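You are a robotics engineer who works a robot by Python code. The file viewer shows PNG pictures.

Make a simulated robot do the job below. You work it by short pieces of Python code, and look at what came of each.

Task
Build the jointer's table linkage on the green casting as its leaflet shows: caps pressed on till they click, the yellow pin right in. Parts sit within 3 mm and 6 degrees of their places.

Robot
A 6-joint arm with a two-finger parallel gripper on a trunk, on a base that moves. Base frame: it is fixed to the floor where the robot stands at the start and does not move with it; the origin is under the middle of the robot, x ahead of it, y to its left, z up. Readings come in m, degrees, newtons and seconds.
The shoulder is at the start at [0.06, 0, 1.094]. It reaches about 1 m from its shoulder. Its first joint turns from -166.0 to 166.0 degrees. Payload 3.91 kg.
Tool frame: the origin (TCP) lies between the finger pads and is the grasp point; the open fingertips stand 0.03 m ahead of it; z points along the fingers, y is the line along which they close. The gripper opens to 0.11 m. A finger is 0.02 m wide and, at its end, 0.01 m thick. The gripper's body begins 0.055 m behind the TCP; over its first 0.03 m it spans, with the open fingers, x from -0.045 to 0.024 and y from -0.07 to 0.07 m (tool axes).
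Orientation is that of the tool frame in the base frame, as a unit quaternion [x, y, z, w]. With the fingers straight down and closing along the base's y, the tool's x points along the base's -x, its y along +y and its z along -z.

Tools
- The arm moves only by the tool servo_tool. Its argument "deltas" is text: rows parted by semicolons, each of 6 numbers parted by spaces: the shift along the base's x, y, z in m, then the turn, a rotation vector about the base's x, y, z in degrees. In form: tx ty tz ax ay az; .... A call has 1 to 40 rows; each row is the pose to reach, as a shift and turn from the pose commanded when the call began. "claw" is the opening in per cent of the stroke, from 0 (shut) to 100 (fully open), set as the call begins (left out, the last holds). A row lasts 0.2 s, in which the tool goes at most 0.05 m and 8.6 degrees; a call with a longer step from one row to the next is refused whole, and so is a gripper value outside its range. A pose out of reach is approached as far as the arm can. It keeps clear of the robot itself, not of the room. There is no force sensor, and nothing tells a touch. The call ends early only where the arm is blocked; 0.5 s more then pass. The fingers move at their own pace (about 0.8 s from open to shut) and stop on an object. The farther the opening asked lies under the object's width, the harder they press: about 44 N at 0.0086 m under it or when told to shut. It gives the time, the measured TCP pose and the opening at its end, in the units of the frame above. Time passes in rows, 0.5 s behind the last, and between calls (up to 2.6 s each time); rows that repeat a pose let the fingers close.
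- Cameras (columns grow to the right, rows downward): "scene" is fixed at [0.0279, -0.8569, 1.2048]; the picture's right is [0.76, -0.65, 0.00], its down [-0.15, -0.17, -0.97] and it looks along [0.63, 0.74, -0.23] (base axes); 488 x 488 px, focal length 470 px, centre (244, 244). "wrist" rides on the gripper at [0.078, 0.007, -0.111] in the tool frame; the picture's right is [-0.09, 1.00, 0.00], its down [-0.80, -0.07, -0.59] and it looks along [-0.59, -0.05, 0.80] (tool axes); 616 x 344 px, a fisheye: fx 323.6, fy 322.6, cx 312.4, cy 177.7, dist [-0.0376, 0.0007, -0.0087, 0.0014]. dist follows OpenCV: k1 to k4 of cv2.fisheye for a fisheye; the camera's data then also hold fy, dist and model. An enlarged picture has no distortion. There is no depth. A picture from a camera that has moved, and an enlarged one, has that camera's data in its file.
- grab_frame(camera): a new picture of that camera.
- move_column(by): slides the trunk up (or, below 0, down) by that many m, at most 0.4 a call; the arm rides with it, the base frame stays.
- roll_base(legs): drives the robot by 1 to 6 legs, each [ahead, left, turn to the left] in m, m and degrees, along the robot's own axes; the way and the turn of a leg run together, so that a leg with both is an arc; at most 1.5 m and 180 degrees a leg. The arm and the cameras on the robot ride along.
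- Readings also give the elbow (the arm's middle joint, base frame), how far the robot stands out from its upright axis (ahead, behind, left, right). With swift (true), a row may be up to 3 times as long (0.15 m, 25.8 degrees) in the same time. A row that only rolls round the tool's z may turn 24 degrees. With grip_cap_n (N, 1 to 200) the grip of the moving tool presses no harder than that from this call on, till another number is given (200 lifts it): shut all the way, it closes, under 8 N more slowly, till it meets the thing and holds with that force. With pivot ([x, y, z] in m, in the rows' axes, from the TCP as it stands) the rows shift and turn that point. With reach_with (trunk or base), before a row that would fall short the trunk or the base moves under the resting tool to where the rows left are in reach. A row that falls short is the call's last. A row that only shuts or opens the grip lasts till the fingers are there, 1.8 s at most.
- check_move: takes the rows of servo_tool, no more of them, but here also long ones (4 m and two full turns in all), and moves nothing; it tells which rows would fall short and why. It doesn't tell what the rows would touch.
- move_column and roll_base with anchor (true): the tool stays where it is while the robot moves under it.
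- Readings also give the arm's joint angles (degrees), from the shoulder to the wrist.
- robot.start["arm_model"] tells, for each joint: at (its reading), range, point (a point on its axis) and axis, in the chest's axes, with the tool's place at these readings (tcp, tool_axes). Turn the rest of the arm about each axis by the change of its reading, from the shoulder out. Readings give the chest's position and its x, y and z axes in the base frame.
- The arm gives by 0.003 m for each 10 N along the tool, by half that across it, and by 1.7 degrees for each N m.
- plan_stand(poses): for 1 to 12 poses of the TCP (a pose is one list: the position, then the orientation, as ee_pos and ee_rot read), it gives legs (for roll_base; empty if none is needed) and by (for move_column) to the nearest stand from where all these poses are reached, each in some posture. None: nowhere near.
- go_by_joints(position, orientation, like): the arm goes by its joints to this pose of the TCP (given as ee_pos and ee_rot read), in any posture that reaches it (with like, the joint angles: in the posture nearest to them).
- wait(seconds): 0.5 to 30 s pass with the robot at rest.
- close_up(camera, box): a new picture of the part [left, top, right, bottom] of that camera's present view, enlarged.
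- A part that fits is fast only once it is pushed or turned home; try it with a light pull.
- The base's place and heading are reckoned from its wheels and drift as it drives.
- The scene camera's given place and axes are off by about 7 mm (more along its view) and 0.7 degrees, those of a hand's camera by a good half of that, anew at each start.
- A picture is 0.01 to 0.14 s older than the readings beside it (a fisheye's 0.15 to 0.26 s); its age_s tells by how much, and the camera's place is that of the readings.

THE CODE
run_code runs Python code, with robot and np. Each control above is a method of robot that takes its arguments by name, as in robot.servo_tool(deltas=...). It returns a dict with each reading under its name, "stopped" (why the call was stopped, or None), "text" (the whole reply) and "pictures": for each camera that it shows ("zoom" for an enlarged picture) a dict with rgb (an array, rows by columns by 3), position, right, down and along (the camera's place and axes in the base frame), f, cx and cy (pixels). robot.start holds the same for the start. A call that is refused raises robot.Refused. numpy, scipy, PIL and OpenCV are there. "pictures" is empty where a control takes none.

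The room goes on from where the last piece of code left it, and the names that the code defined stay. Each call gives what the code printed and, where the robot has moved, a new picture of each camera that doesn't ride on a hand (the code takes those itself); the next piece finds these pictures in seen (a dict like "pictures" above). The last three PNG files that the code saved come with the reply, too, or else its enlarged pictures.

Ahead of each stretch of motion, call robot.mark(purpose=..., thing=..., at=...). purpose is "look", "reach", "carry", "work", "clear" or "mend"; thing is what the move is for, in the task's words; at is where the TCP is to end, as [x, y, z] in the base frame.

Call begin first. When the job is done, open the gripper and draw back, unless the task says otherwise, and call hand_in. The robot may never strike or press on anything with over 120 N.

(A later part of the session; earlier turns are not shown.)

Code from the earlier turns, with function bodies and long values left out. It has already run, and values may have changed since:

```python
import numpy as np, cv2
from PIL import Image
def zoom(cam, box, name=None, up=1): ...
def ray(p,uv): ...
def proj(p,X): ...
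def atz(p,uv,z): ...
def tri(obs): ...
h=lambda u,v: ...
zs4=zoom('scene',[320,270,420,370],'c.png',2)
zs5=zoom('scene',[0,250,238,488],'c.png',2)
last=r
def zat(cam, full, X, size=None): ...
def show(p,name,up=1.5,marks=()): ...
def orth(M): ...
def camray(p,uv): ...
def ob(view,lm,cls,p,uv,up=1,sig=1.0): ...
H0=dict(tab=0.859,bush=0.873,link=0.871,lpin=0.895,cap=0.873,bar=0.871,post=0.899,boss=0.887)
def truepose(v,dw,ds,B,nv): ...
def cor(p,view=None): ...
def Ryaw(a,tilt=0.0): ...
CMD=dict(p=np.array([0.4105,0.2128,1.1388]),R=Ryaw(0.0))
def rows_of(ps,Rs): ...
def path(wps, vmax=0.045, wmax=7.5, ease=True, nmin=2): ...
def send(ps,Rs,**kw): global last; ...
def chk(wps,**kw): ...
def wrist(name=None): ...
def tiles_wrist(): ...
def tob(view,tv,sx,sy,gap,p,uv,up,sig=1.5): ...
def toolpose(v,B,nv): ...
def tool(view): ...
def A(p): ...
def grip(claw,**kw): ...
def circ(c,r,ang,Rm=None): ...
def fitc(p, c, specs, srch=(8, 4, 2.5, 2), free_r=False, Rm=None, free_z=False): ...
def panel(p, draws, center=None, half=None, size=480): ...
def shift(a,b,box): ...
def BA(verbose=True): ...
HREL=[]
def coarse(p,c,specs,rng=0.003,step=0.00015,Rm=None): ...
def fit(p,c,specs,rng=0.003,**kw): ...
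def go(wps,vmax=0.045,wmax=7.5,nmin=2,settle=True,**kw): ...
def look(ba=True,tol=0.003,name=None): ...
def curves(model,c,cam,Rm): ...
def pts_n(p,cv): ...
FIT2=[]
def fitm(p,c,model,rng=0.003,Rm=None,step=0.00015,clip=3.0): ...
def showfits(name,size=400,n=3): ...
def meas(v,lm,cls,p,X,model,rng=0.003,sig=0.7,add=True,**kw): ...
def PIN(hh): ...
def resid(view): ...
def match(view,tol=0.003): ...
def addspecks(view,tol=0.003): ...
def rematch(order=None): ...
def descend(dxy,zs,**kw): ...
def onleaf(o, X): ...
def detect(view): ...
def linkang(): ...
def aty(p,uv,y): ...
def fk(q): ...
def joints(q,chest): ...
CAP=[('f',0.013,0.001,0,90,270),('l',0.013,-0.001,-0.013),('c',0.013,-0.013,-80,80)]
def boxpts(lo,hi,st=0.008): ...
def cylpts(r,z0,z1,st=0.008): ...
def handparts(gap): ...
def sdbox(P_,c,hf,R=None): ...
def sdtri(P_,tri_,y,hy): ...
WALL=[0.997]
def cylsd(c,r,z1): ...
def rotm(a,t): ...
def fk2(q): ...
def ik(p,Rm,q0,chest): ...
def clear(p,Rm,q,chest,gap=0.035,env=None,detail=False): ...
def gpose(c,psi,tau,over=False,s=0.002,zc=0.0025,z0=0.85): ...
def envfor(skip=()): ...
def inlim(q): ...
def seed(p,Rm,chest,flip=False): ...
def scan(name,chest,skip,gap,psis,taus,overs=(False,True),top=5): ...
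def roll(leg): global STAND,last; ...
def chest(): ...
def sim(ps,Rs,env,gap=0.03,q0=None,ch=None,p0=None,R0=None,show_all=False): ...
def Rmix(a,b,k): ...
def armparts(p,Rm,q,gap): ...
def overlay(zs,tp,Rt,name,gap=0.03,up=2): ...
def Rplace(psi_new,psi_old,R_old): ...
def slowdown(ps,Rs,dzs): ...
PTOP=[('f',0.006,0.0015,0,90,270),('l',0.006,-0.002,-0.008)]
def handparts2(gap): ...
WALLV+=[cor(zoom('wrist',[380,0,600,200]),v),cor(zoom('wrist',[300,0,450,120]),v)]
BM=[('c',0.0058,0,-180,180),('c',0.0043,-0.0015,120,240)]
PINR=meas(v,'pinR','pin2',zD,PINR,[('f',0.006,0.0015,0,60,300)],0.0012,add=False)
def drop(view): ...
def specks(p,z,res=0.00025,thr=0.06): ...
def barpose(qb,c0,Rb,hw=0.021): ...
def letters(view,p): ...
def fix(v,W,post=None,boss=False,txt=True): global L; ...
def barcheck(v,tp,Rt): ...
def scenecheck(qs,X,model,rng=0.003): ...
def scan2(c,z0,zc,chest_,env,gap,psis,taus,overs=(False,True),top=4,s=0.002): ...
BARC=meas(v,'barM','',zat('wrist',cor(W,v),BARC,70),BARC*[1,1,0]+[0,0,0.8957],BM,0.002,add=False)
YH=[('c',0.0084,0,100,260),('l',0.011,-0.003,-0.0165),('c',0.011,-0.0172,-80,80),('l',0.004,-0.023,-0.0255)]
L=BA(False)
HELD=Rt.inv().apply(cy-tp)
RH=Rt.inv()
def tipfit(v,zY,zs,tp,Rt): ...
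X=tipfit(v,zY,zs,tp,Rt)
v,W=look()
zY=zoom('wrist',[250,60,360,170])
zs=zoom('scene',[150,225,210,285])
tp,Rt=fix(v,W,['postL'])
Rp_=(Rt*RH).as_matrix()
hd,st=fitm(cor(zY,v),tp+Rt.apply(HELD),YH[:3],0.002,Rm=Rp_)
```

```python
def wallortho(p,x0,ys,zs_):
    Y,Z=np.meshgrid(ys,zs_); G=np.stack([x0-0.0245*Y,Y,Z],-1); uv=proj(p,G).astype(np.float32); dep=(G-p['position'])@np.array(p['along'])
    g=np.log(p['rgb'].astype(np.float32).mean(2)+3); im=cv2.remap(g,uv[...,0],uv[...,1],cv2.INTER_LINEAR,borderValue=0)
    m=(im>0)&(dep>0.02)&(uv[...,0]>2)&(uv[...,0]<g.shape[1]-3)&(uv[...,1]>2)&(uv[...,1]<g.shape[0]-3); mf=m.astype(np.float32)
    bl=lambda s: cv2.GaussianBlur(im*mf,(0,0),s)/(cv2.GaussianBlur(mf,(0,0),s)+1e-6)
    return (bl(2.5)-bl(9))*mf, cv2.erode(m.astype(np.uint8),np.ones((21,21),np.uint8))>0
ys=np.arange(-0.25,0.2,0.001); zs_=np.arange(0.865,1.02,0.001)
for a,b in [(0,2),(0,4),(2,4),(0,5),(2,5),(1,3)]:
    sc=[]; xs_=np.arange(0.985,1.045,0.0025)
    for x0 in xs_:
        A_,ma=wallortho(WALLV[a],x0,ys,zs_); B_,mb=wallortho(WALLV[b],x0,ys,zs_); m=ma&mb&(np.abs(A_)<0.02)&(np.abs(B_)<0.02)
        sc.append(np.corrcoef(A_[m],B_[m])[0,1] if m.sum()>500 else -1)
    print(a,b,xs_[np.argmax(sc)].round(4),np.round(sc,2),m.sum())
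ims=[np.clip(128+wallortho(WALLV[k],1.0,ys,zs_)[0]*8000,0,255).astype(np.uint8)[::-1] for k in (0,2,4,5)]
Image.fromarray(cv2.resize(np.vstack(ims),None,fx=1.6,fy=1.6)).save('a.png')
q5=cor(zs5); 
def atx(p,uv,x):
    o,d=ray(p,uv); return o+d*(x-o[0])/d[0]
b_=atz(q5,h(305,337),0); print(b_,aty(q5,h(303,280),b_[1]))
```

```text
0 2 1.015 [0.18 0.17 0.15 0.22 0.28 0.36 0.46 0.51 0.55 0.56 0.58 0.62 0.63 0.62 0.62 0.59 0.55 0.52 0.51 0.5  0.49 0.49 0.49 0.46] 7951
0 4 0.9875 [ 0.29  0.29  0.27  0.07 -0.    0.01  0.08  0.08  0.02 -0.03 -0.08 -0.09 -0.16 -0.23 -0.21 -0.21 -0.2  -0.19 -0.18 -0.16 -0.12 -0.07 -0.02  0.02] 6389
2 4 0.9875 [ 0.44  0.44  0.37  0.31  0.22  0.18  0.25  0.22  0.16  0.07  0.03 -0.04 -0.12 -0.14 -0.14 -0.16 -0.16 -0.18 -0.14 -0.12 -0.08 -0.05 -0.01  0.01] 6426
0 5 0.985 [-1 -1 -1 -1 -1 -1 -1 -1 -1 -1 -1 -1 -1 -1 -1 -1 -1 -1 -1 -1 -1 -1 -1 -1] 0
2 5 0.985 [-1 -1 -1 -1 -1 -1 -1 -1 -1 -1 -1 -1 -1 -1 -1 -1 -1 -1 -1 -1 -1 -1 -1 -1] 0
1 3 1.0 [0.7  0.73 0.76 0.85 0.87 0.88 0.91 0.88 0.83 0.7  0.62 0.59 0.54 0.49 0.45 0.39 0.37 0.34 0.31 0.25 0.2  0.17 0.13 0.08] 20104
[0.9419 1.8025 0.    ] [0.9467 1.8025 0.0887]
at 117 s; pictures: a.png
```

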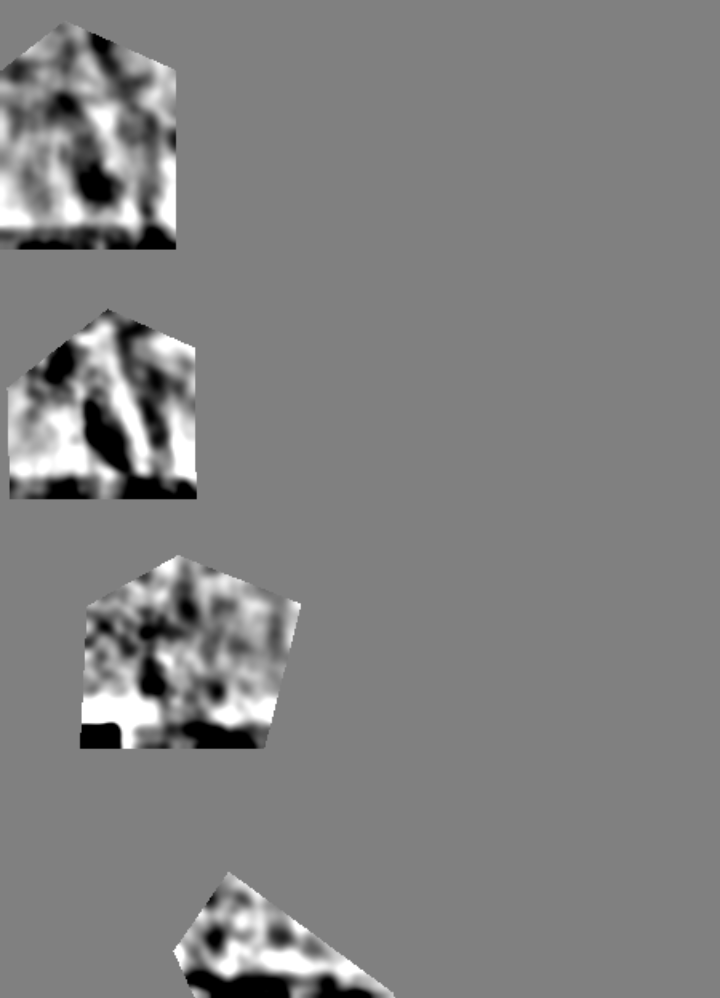

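```python
WALL[0]=1.000
p0=CMD['p'].copy(); R0=CMD['R']; RN=Ryaw(59)
OFF=np.array([0.002,-0.0005,0.001]); tgt=np.r_[L['capN'][:2],0.883]
wp=[(p0+[0,-0.003,0.04],R0),([0.618,-0.03,0.985],Rmix(R0,RN,0.2)),([0.618,-0.3,0.965],Rmix(R0,RN,0.9)),(A(tgt)+[0,0.006,0.04],RN),(A(tgt),RN)]
ps,Rs=path(wp); env=envfor(('D','C')); env.pop('ypin'); sim(ps,Rs,env,gap=0.044)
robot.mark(purpose='clear', thing='yellow pin', at=(p0+[0,0,0.04]).tolist())
grip(40)
robot.mark(purpose='reach', thing='black cap', at=tgt.tolist())
go(wp)
v,W=look(); L=BA(False); q=cor(W,v); tp,Rt=tool(v); print('tool',tp,tp-CMD['p'],np.degrees((Rt*CMD['R'].inv()).as_rotvec()))
zc=zat('wrist',q,L['capN'],110); cc=meas(v,'capN','cap',zc,L['capN'],CAP,0.003); print(Rt.inv().apply(cc-tp)); showfits('a.png',400)
zarm=zoom('scene',[240,40,420,240]); overlay(zarm,tp,Rt,'b.png',0.044); ARMV=(zarm,tp,Rt,list(last['joint angles']))
zs=zoom('scene',[140,235,220,315]); show(zs,'c.png',1.5)
```

```text
rows 15 max joint step 7.3 worst (77, 0, [('fing/board', 77), ('fing/plate', 79), ('body/board', 90)]) end [('body/table', 87), ('box/table', 98), ('cam/table', 132)] [ 38.  46.   0. 107.  -0.  27. -97.]
t 118.3 cmd [0.6146 0.0845 0.9264] err mm [ 4.4 -0.8  1.1] rot [ 0.07 -0.18 -0.29] gap 0.0444 trunk [-0.509, 0.031] q [-32.5, 34.8, 0.0, 115.1, 54.2, 25.8, -105.9]
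t 122.8 cmd [ 0.615  -0.4265  0.882 ] err mm [ 3.3 -0.1  1.5] rot [-0.04 -0.16 -0.02] gap 0.0444 trunk [-0.509, 0.031] q [38.1, 45.5, 0.0, 106.6, 0.2, 27.8, -97.3]
W46 specks (12, 12, array([0.8, 0.8]))
tool [ 0.6184 -0.4265  0.8839] [ 0.0035 -0.      0.0019] [ 0.0145 -0.0786 -0.1425]
W46 capN [ 0.6171 -0.427   0.8629] (0.36, 85, 96)
[0.0011 0.0009 0.0209]
at 123 s; pictures: scene, a.png, b.png, c.png
```

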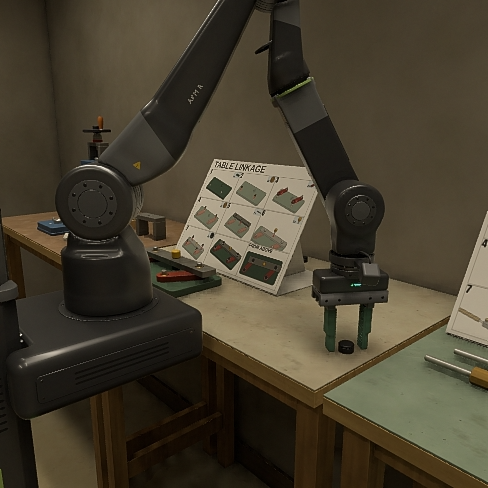

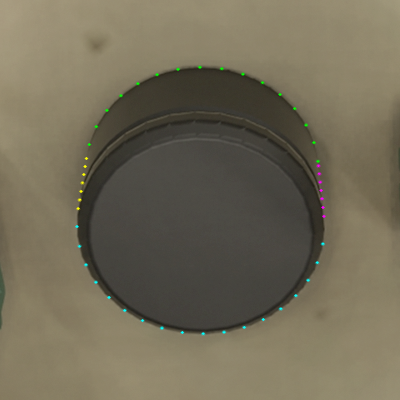

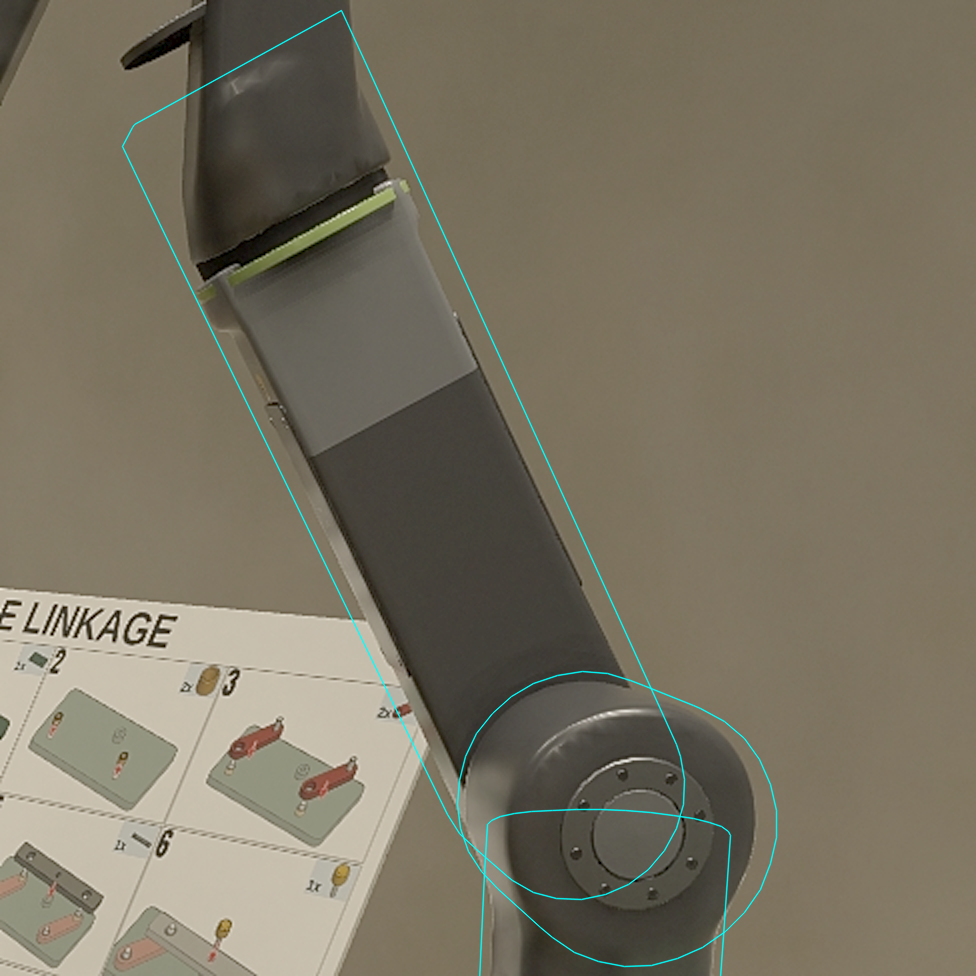

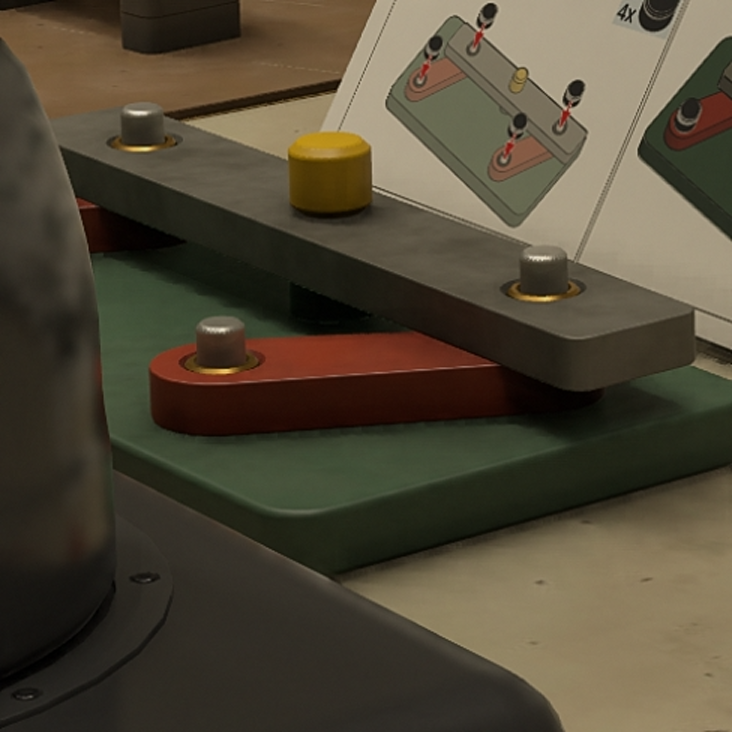

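```python
send([CMD['p']+[-0.001,-0.0004,0]]*5,[CMD['R']]*5,claw=0)
v,W=look(); L=BA(False); q=cor(W,v); tp,Rt=tool(v); print('tool',tp,tp-CMD['p'])
CAPH=[('f',0.013,0.001,0,125,235),('c',0.013,-0.013,-55,55)]
zc=zat('wrist',q,L['capN'],110); cc=meas(v,'h','',zc,L['capN'],CAPH,0.003,add=False); HELD=Rt.inv().apply(cc-tp); RH=Rt.inv(); print(HELD); showfits('a.png',400)
OFF=np.array([0.0025,0.0,0.001]); p0=CMD['p'].copy(); R0=CMD['R']
tgt=L['postR']+[0,0,0.004+0.013]-R0.apply(HELD)
ps,Rs=path([(p0+[0,0.005,0.04],R0),([0.59,-0.27,0.965],R0),([0.553,-0.06,0.968],R0),(A(tgt)+[0,0,0.028],R0)]); ps,Rs=slowdown(ps,Rs,[0.008,0.016,0.023,0.027,0.028,0.028])
env=envfor(('D','C')); env.pop('ypin'); c_=chest(); env['shelf']=lambda P_: sdbox(P_,c_+[0.03,0,-0.225],np.array([0.14,0.115,0.045])); env['armbase']=cylsd(c_+[0.06,0,0],0.085,1.17)
sim(ps,Rs,env,gap=0.026); print(robot.check_move(deltas=rows_of(ps,Rs))['text'])
```

```text
t 123.8 cmd [ 0.614  -0.4269  0.882 ] err mm [ 3.6 -0.1  1. ] rot [ 0.16 -0.04 -0.08] gap 0.0246 trunk [-0.509, 0.031] q [38.3, 45.5, 0.0, 106.6, 0.3, 27.9, -97.6]
W47 specks (14, 14, array([0.2, 0.4]))
tool [ 0.6169 -0.4262  0.8836] [0.0029 0.0008 0.0016]
W47 h [ 0.6167 -0.4263  0.8629] (0.34, 42, 44)
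[0.0002 0.     0.0207]
rows 19 max joint step 12.1 worst (46, 10, [('cam/armbase', 46), ('fing/shelf', 74), ('fore/armbase', 83)]) end [('cam/armbase', 69), ('fing/shelf', 83), ('body/shelf', 95)] [-54.  31.   0. 129.  -0.  20.  -5.]
every row is in reach
at 124 s; pictures: scene, a.png
```

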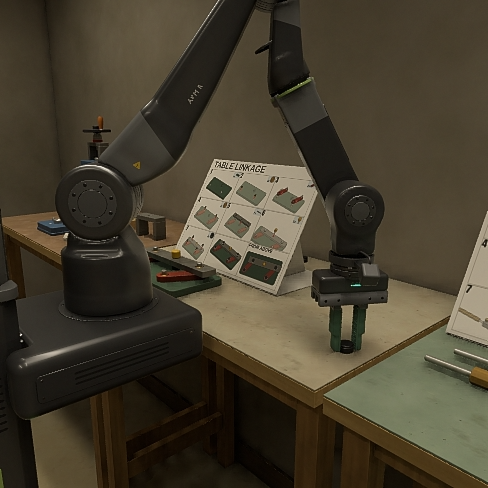

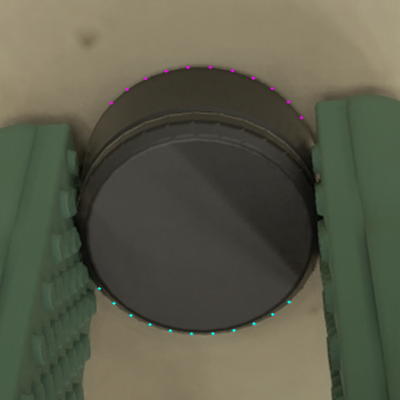

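```python
robot.mark(purpose='carry', thing='black cap', at=tgt.tolist())
send(ps,Rs)
v,W=look(name='b.png'); q=cor(W,v)
zc=zoom('wrist',[250,60,360,180]); show(zc,'a.png',1.2)
zs=zoom('scene',[140,235,200,295]); show(zs,'c.png',2)
```

```text
t 128.5 cmd [0.5479 0.0328 0.9282] err mm [ 3.4  0.9 -0.2] rot [ 0.   -0.   -0.08] gap 0.0246 trunk [-0.509, 0.031] q [-52.7, 30.7, 0.0, 129.2, 0.1, 19.9, -6.3]
W48 specks (3, 3, array([0.7, 2.1]))
at 128 s; pictures: scene, b.png, a.png, c.png
```

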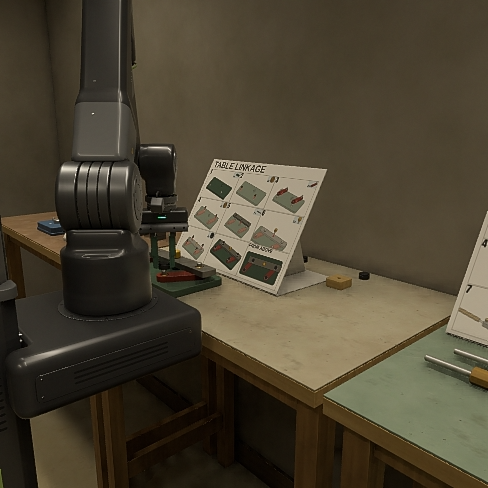

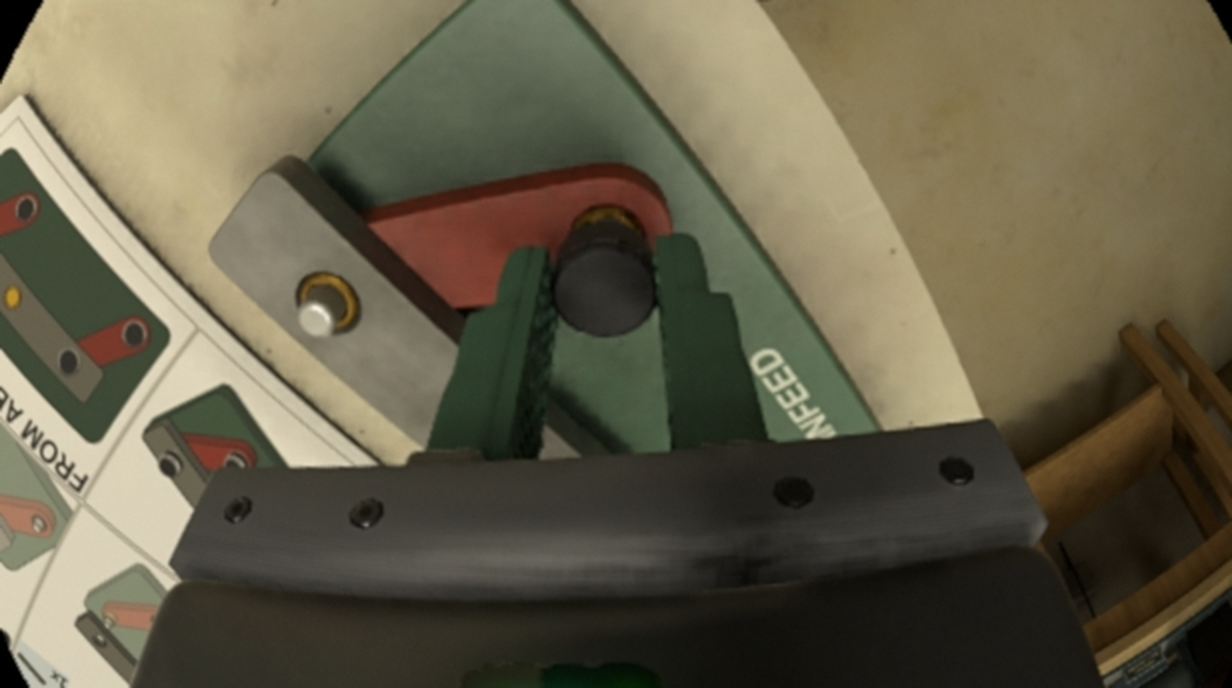

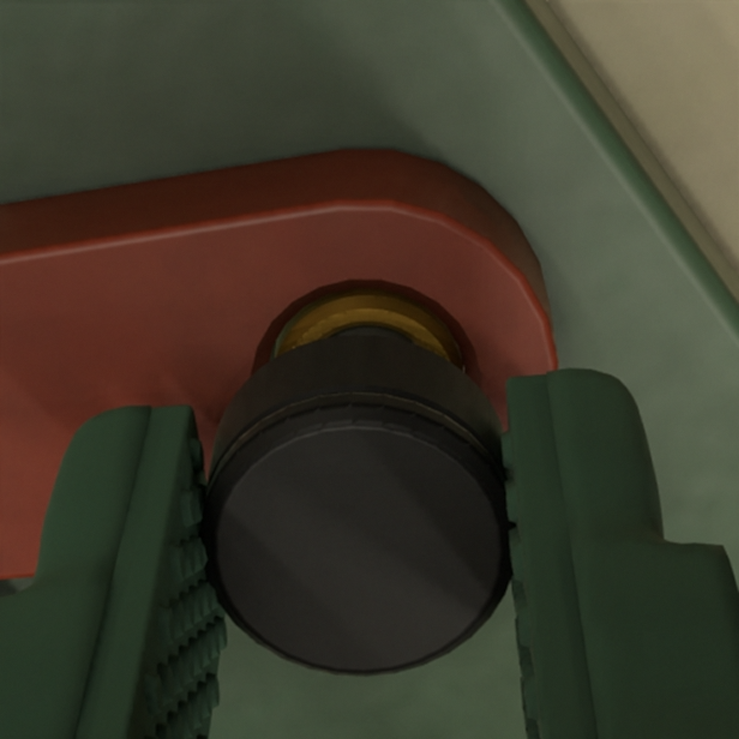

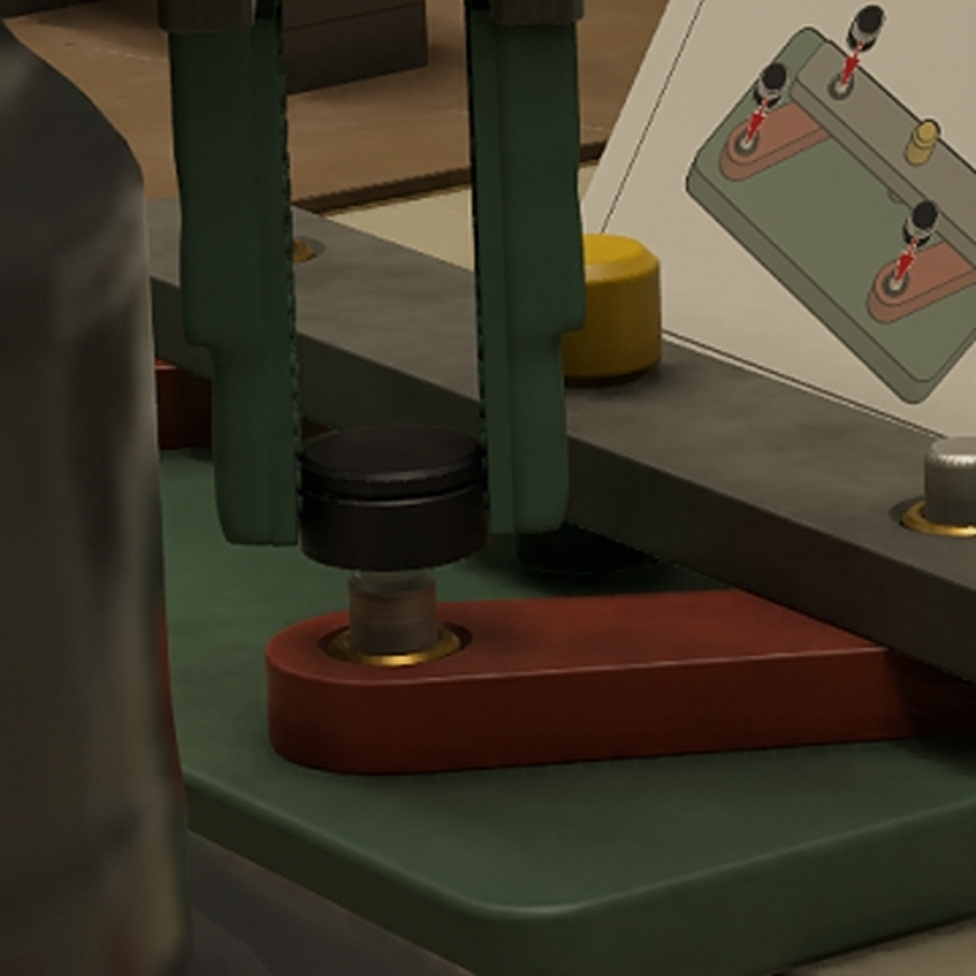

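```python
L=BA(False); tp,Rt=tool(v); q=cor(W,v); print('tool',tp,tp-CMD['p'],[(x[0],x[2]) for x in resid(v)])
def capmiss(v,zc,zs,target,ztop):
    tp,Rt=tool(v); Rc=(Rt*RH).as_matrix()
    cc=meas(v,'cap','',zc,tp+Rt.apply(HELD),CAPH,0.002,add=False,Rm=Rc)
    hc=meas(v,'seat','',zc,np.r_[target[:2],ztop],[('c',0.0107,0,-75,75)],0.0012,add=False)
    print('held',Rt.inv().apply(cc-tp),'axis',Rc[:,2],'miss map',target-cc,'miss seat',hc-cc)
    if zs is not None:
        qs=cor(zs); scenecheck(qs,cc,[('l',0.013,-0.005,-0.012),('c',0.013,-0.013,-80,80)],0.004); scenecheck(qs,np.r_[target[:2],ztop],[('l',0.006,0.002,0.007),('c',0.0107,0,-100,100)],0.003)
    return cc,hc
cc,hc=capmiss(v,zc,zs,L['postR'],0.8819)
PINR=meas(v,'pinR2','pin2',zat('wrist',q,PINR,70),PINR,PTOP,0.002,add=False)
showfits('a.png',250,5)
```

```text
tool [0.5512 0.0333 0.9289] [0.0033 0.0005 0.0008] [('k96', [-0.0, 0.2]), ('k97', [0.0, -0.0]), ('k24', [0.1, 0.3])]
W48 cap [0.5512 0.0334 0.9083] (0.28, 42, 44)
W48 seat [0.5501 0.0324 0.8819] (0.23, 30, 30)
held [-0.      0.0001  0.0207] axis [-0.0002  0.0012  1.    ] miss map [-0.0009 -0.0008 -0.0168] miss seat [-0.0011 -0.001  -0.0264]
scene minus model mm (right, down) [ 0.24 -0.21] (0.42, 58, 60)
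scene minus model mm (right, down) [-0.11  0.28] (0.4, 65, 68)
W48 pinR2 [ 0.6202 -0.0064  0.9052] (0.34, 64, 64)
at 128 s; pictures: a.png
```

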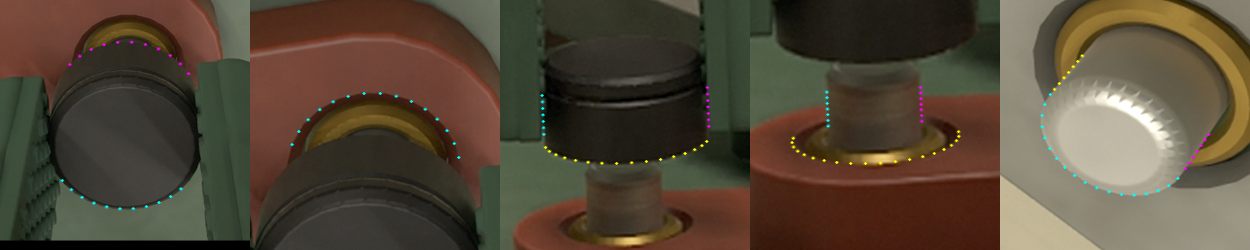

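```python
robot.mark(purpose='work', thing='black cap', at=(tp+[-0.001,-0.0008,-0.0134]).tolist())
zref=CMD['p'][2]
descend([-0.0009,-0.0007],[0.0005,0.0015,0.003,0.006,0.010,0.014,0.017,0.018,0.018])
def capstate(name='c.png',box=[140,235,200,295]):
    global L,v,W
    v,W=look(); L=BA(False); tp,Rt=tool(v); zc=zoom('wrist',[250,60,360,180]); Rc=(Rt*RH).as_matrix()
    cc=meas(v,'cap','',zc,tp+Rt.apply(HELD),CAPH,0.002,add=False,Rm=Rc); print('tool',tp,tp-CMD['p'],'held',Rt.inv().apply(cc-tp),'axis',Rc[:,2]); FIT2.clear()
    zs=zoom('scene',box); show(zs,name,2); return tp,Rt,cc,zs
tp,Rt,cc,zs=capstate()
```

```text
t 130.3 cmd [0.547  0.0321 0.9102] err mm [4.1 1.8 5.3] rot [ 0.11 -0.2   0.08] gap 0.0246 trunk [-0.509, 0.031] q [-52.8, 33.7, 0.0, 129.6, 0.0, 16.5, -6.2]
W49 specks (3, 3, array([-0.1,  1.1]))
W49 cap [0.5503 0.0329 0.895 ] (0.2, 43, 44)
tool [0.5503 0.0328 0.9156] [0.0033 0.0007 0.0055] held [0.     0.0001 0.0207] axis [-0.0035  0.0007  1.    ]
at 130 s; pictures: scene, c.png
```

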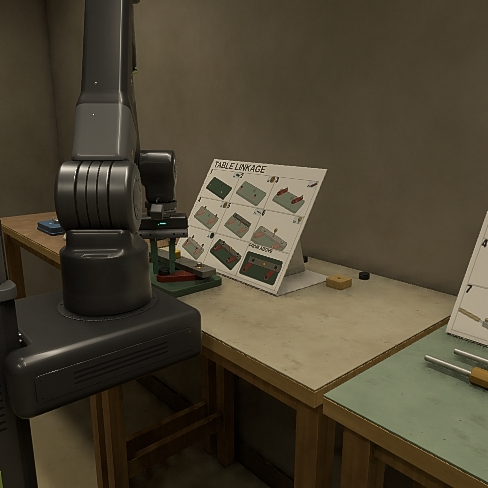

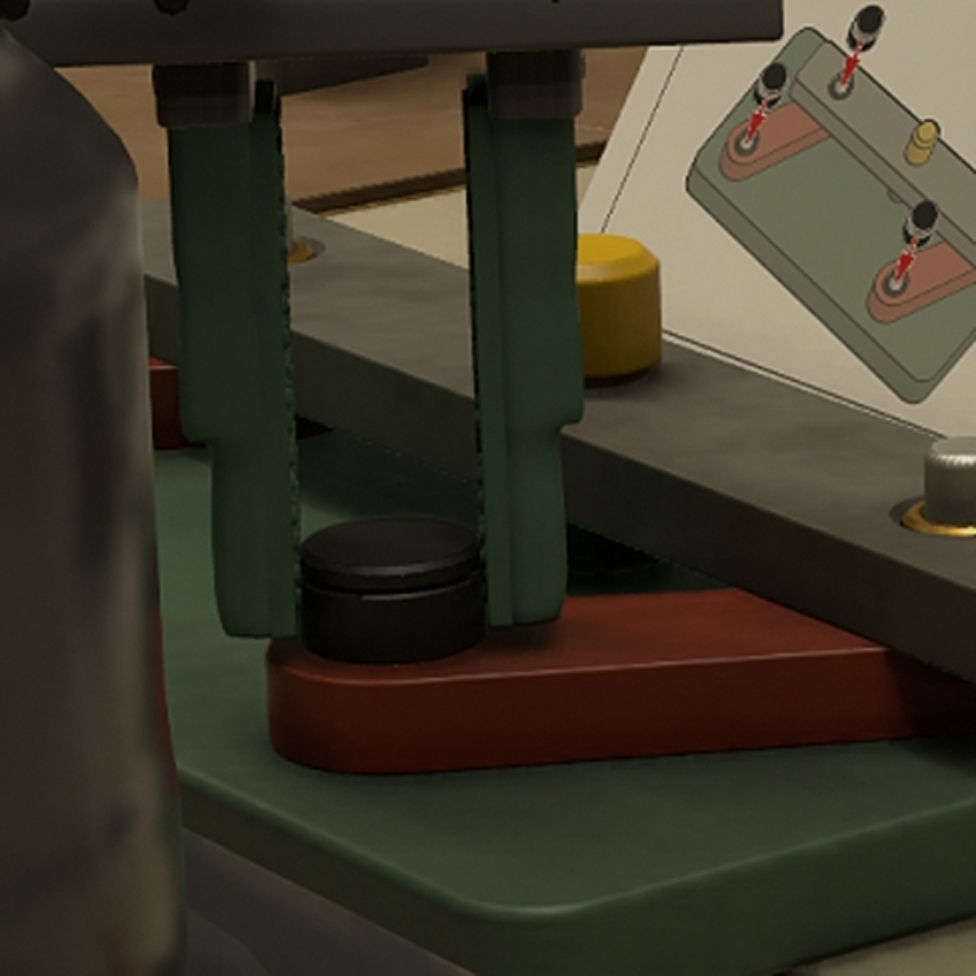

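```python
p0=CMD['p'].copy(); zn=tp[2]-0.001
send([p0-[0,0,z_] for z_ in (0.003,0.006,0.007,0.007)],[CMD['R']]*4)
tp,Rt,cc,zs=capstate('a.png')
pn=np.r_[p0[:2],zn]
send([pn-[0,0,0.006],pn-[0,0,0.002],pn,pn],[CMD['R']]*4,claw=0,grip_cap_n=4)
print(last['text'])
tp,Rt,cc,zs=capstate('b.png')
```

```text
t 131.2 cmd [0.547  0.0321 0.9032] err mm [ 4.  -0.  12.8] rot [ 0.33 -0.34  0.18] gap 0.0247 trunk [-0.509, 0.031] q [-52.8, 33.9, 0.0, 129.7, 0.2, 16.0, -6.5]
W50 specks (3, 3, array([0.5, 1.1]))
W50 cap [0.5504 0.0332 0.8945] (0.6, 42, 44)
tool [0.5503 0.0329 0.9151] [0.0032 0.0008 0.012 ] held [-0.0003  0.0001  0.0207] axis [-0.0039 -0.001   1.    ]
t 132.1 cmd [0.547  0.0321 0.9146] err mm [4.1 0.1 1. ] rot [-0.11  0.2   0.08] gap 0.0252 trunk [-0.509, 0.031] q [-52.8, 33.8, 0.0, 129.6, 0.3, 16.7, -6.7]
time_s: 132.1
ee_pos: [0.5511, 0.0322, 0.9156]
ee_rot: [-0.493, 0.87, 0.0, -0.002]
finger_gap: 0.0252
joint angles: [-52.8, 33.8, 0.0, 129.6, 0.3, 16.7, -6.7]
elbow: [0.4678, 0.0262, 1.4782]
joints allow a turn about the tool's z of: [180.0, -170.0]
trunk travel left (down, up): [-0.509, 0.031]
robot x, y, heading: [0.2888, -0.1294, 0.2]
stands out: [0.325, 0.28, 0.28, 0.28]
chest position: [0.2859, -0.1284, 1.095]
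chest axes: [[1.0, 0.0, -0.0002], [0.0, 1.0, -0.0011], [0.0002, 0.0011, 1.0]]
W51 specks (3, 3, array([0.2, 0.2]))
W51 cap [0.5511 0.0334 0.894 ] (0.73, 27, 44)
tool [0.5505 0.0328 0.9146] [0.0035 0.0007 0.    ] held [-0.0008 -0.0003  0.0207] axis [0.003  0.0027 1.    ]
at 132 s; pictures: scene, a.png, b.png
```

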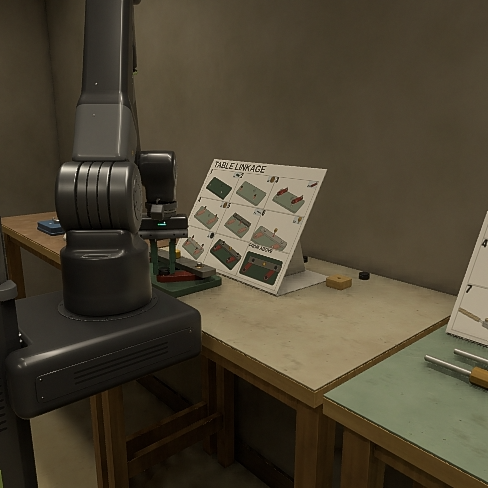

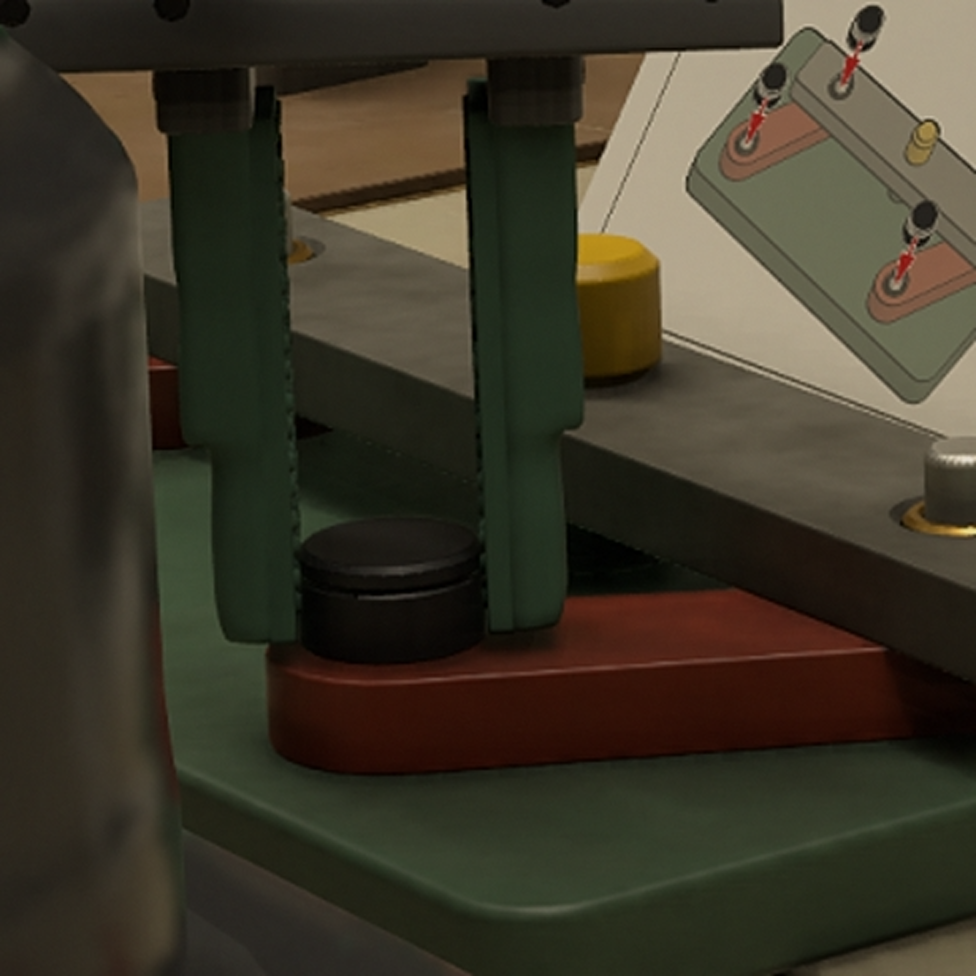

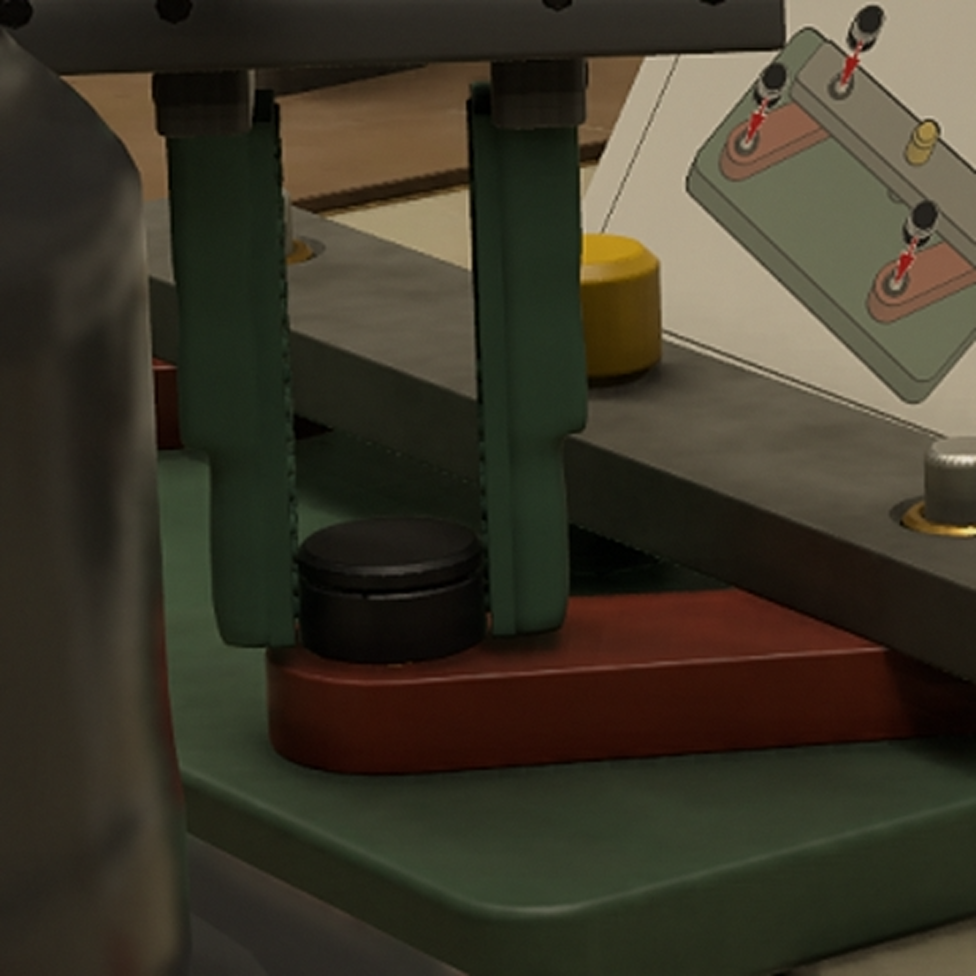

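```python
z0s=zs; p0=CMD['p'].copy()
send([p0+[0,0,z_] for z_ in (0.002,0.004,0.005,0.005)],[CMD['R']]*4)
tp,Rt,cc,zs=capstate('b.png')
```

```text
t 133.2 cmd [0.547  0.0321 0.9196] err mm [ 4.7  0.6 -0.3] rot [-0.11  0.2   0.08] gap 0.0255 trunk [-0.509, 0.031] q [-52.9, 32.8, 0.0, 129.5, 0.2, 17.9, -6.4]
W52 specks (3, 3, array([-0.8,  0.9]))
W52 cap [0.5503 0.0331 0.8992] (0.37, 31, 44)
tool [0.55   0.0326 0.9199] [0.0029 0.0005 0.0002] held [-0.0007 -0.      0.0207] axis [0.0033 0.0047 1.    ]
at 133 s; pictures: scene, b.png
```

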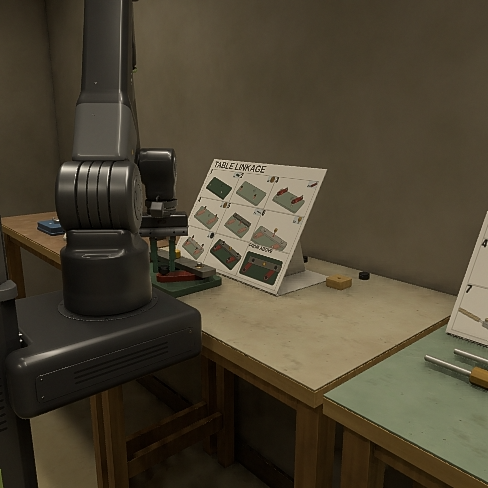

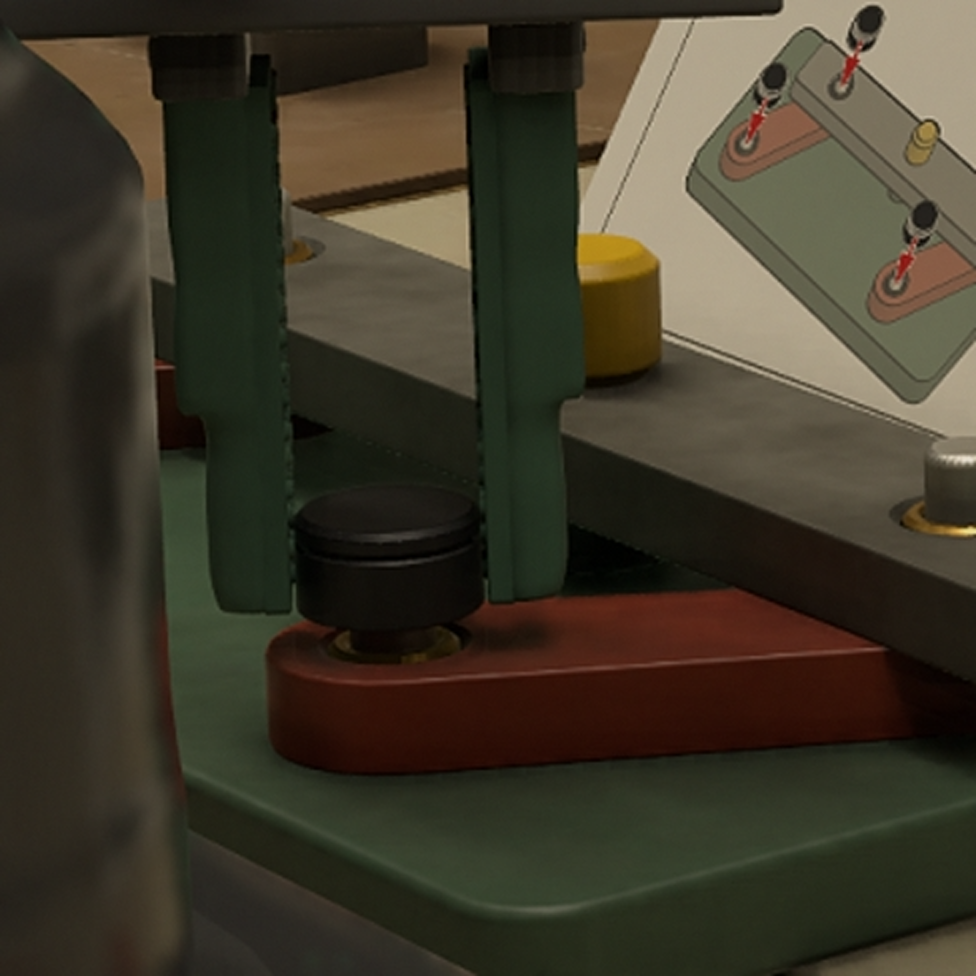

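```python
def capz(zs,c):
    qs=cor(zs); best=None
    for dz in (-0.002,0,0.002,0.005):
        X=np.r_[c[:2],c[2]+dz]; f_,st=fitm(qs,X,[('l',0.013,-0.005,-0.012),('c',0.013,-0.0127,-80,80),('c',0.013,-0.0035,-70,70)],0.003)
        if best is None or st[1]>best[1][1]: best=(f_,st,FIT2[-1])
        FIT2.pop()
    o,d=ray(qs,proj(qs,best[0])); t=np.dot(np.r_[c[:2]]-o[:2],d[:2])/np.dot(d[:2],d[:2]); FIT2.append(best[2]); return (o+d*t).round(4),best[1]
print('relaxed',capz(z0s,np.r_[L['postR'][:2],0.8955])); print('pulled',capz(zs,np.r_[L['postR'][:2],0.900])); print('on table',capz(zs4,np.r_[L['capN'][:2],0.8631]))
showfits('a.png',400)
robot.mark(purpose='mend', thing='black cap', at=[0.5503,0.0326,0.9151])
p0=CMD['p'].copy()
send([p0+[0,0,z_] for z_ in (0.004,0.009,0.011,0.011)],[CMD['R']]*4,claw=0,grip_cap_n=200)
v,W=look(); L=BA(False); zc=zoom('wrist',[250,60,360,180]); zs=zoom('scene',[140,235,200,295]); show(zs,'c.png',2)
tp,Rt=tool(v); print(tp,tp-CMD['p']); cc,hc=capmiss(v,zc,zs,L['postR'],0.8819); showfits('b.png',250,4)
```

```text
relaxed (array([0.5505, 0.0325, 0.8951]), (0.36, 75, 88))
pulled (array([0.5503, 0.0326, 0.9007]), (0.4, 72, 88))
on table (array([ 0.6172, -0.4271,  0.8628]), (0.4, 86, 88))
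t 134.2 cmd [0.547  0.0321 0.9306] err mm [4.3 0.4 0.4] rot [-0.21  0.14  0.08] gap 0.0246 trunk [-0.509, 0.031] q [-52.9, 30.2, 0.0, 129.1, 0.1, 20.8, -6.4]
W53 specks (3, 3, array([ 0.8, -0.8]))
[0.5505 0.0323 0.9306] [ 0.0035  0.0002 -0.    ]
W53 cap [0.5508 0.0331 0.91  ] (0.37, 29, 44)
W53 seat [0.55   0.0327 0.8819] (0.21, 30, 30)
held [-0.0009  0.0001  0.0207] axis [0.0019 0.0069 1.    ] miss map [-0.0005 -0.0005 -0.0184] miss seat [-0.0008 -0.0004 -0.0281]
scene minus model mm (right, down) [ 0.19 -1.49] (0.22, 58, 60)
scene minus model mm (right, down) [-0.1   0.29] (0.22, 66, 68)
at 134 s; pictures: scene, a.png, c.png, b.png
```

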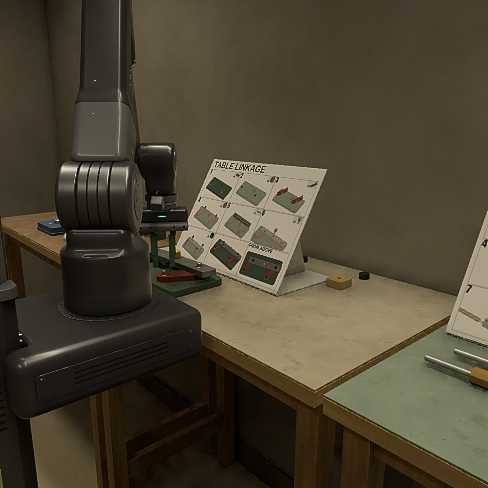

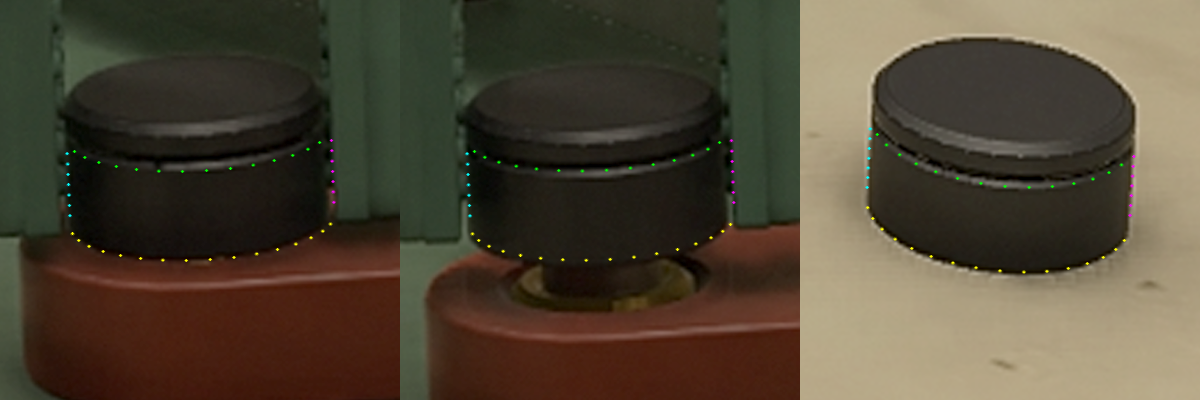

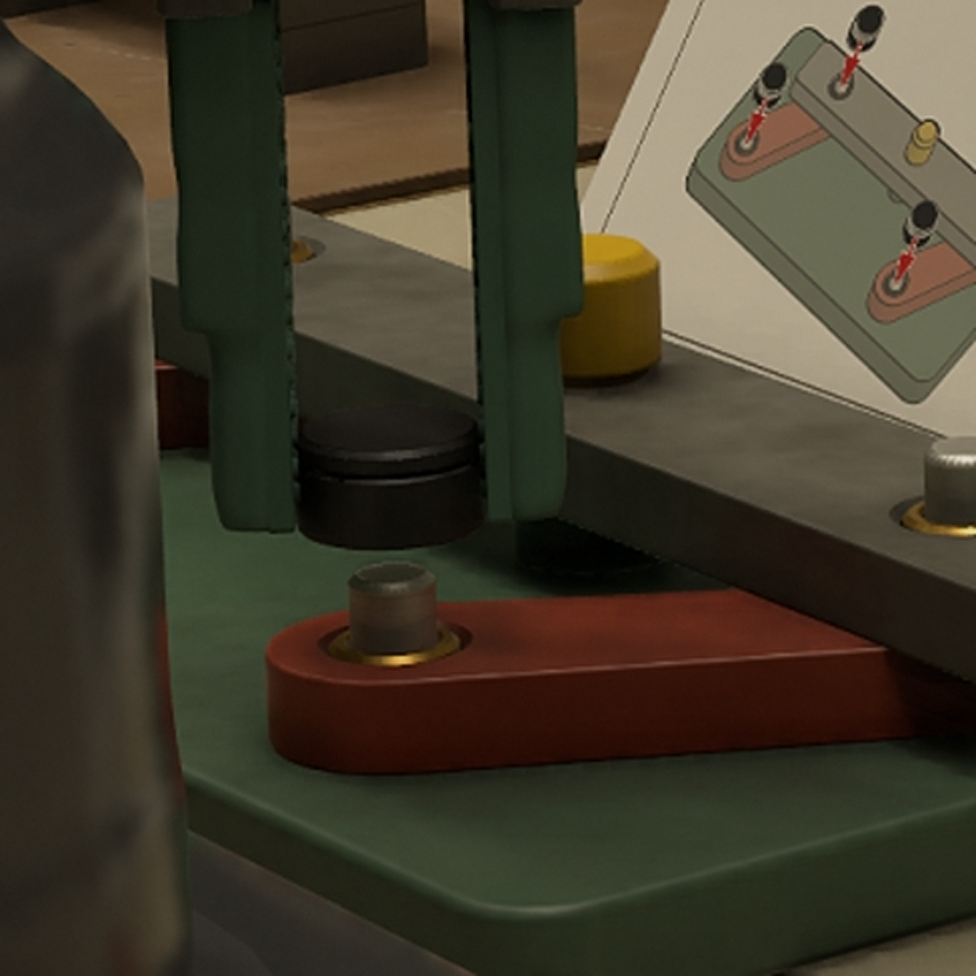

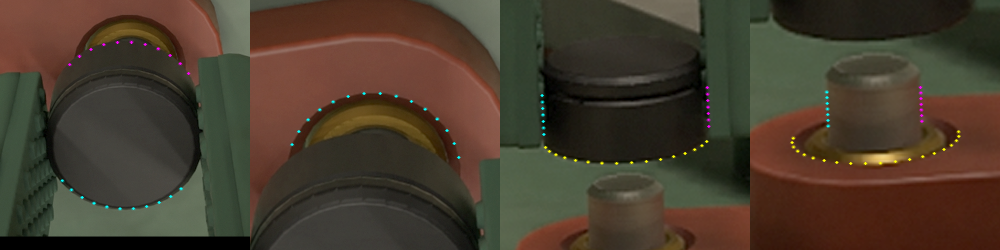

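```python
HELD=np.array([-0.0002,0.0001,0.0194])
p0=CMD['p'].copy(); ims=[]
def snap(tag):
    zs=zoom('scene',[150,255,180,285]); c_,st=capz(zs,np.r_[L['postR'][:2],0.8955]); FIT2.clear(); print(tag,c_,st); ims.append(cv2.resize((255*(zs['rgb']/255.)**0.6).astype(np.uint8),(400,400)))
send([p0-[0,0,z_] for z_ in (0.003,0.007,0.011,0.015,0.0175,0.0175)],[CMD['R']]*6); snap('touch')
send([p0-[0,0,z_] for z_ in (0.021,0.0235,0.0235)],[CMD['R']]*3); snap('20N')
send([p0-[0,0,z_] for z_ in (0.028,0.032,0.033,0.033)],[CMD['R']]*4); snap('50N')
Image.fromarray(np.hstack(ims)).save('a.png')
```

```text
t 135.5 cmd [0.547  0.0321 0.9131] err mm [ 3.8 -0.7  2.1] rot [-0.06  0.1   0.23] gap 0.0246 trunk [-0.509, 0.031] q [-52.8, 33.8, 0.0, 129.5, 0.2, 16.8, -6.5]
touch [0.5503 0.0326 0.8956] (0.7, 68, 88)
t 136.2 cmd [0.547  0.0321 0.9071] err mm [ 3.7 -0.7  8.1] rot [-0.1  -0.06  0.23] gap 0.0246 trunk [-0.509, 0.031] q [-53.0, 34.0, 0.0, 129.6, -0.3, 16.5, -5.9]
20N [0.5502 0.0327 0.8951] (0.61, 77, 88)
t 137.1 cmd [0.547  0.0321 0.8976] err mm [ 4.  -0.2 14.4] rot [ 0.21 -0.14  0.08] gap 0.0246 trunk [-0.509, 0.031] q [-52.8, 34.6, 0.0, 129.5, 0.2, 15.7, -6.3]
50N [0.5506 0.0324 0.8949] (0.64, 60, 88)
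at 137 s; pictures: scene, a.png
```

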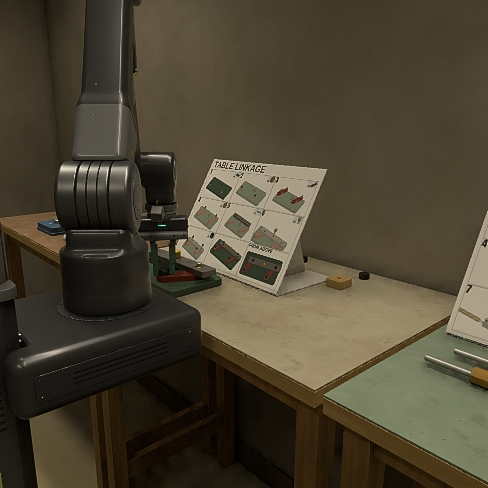

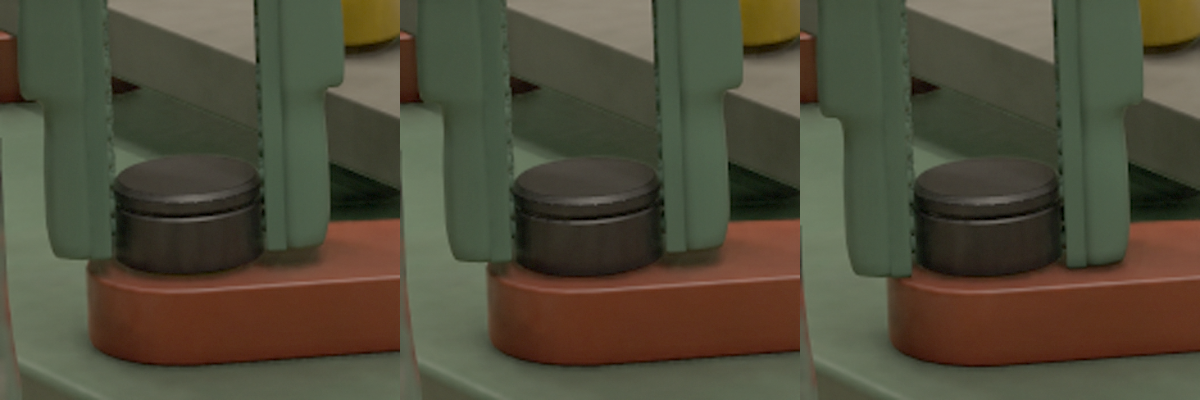

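```python
ims=[]; robot.mark(purpose='work', thing='black cap', at=[0.5503,0.0326,0.9135])
pn=np.r_[CMD['p'][:2],0.9118]
send([pn-[0,0,0.009],pn-[0,0,0.003],pn,pn],[CMD['R']]*4); snap('neutral')
send([pn+[0,0,0.0017]]*2,[CMD['R']]*2); snap('5N')
Image.fromarray(np.hstack(ims)).save('a.png')
```

```text
t 138.1 cmd [0.547  0.0321 0.9118] err mm [ 4.4 -0.5  0.5] rot [ 0.   -0.   -0.18] gap 0.0247 trunk [-0.509, 0.031] q [-52.8, 34.3, 0.0, 129.7, -0.1, 16.0, -5.9]
neutral [0.5504 0.0326 0.8953] (0.43, 68, 88)
t 138.5 cmd [0.547  0.0321 0.9135] err mm [4.1 1.3 1. ] rot [ 0.   -0.   -0.18] gap 0.0247 trunk [-0.509, 0.031] q [-52.8, 33.9, 0.0, 129.7, 0.0, 16.4, -6.0]
5N [0.5505 0.0325 0.8971] (0.36, 68, 88)
at 139 s; pictures: scene, a.png
```

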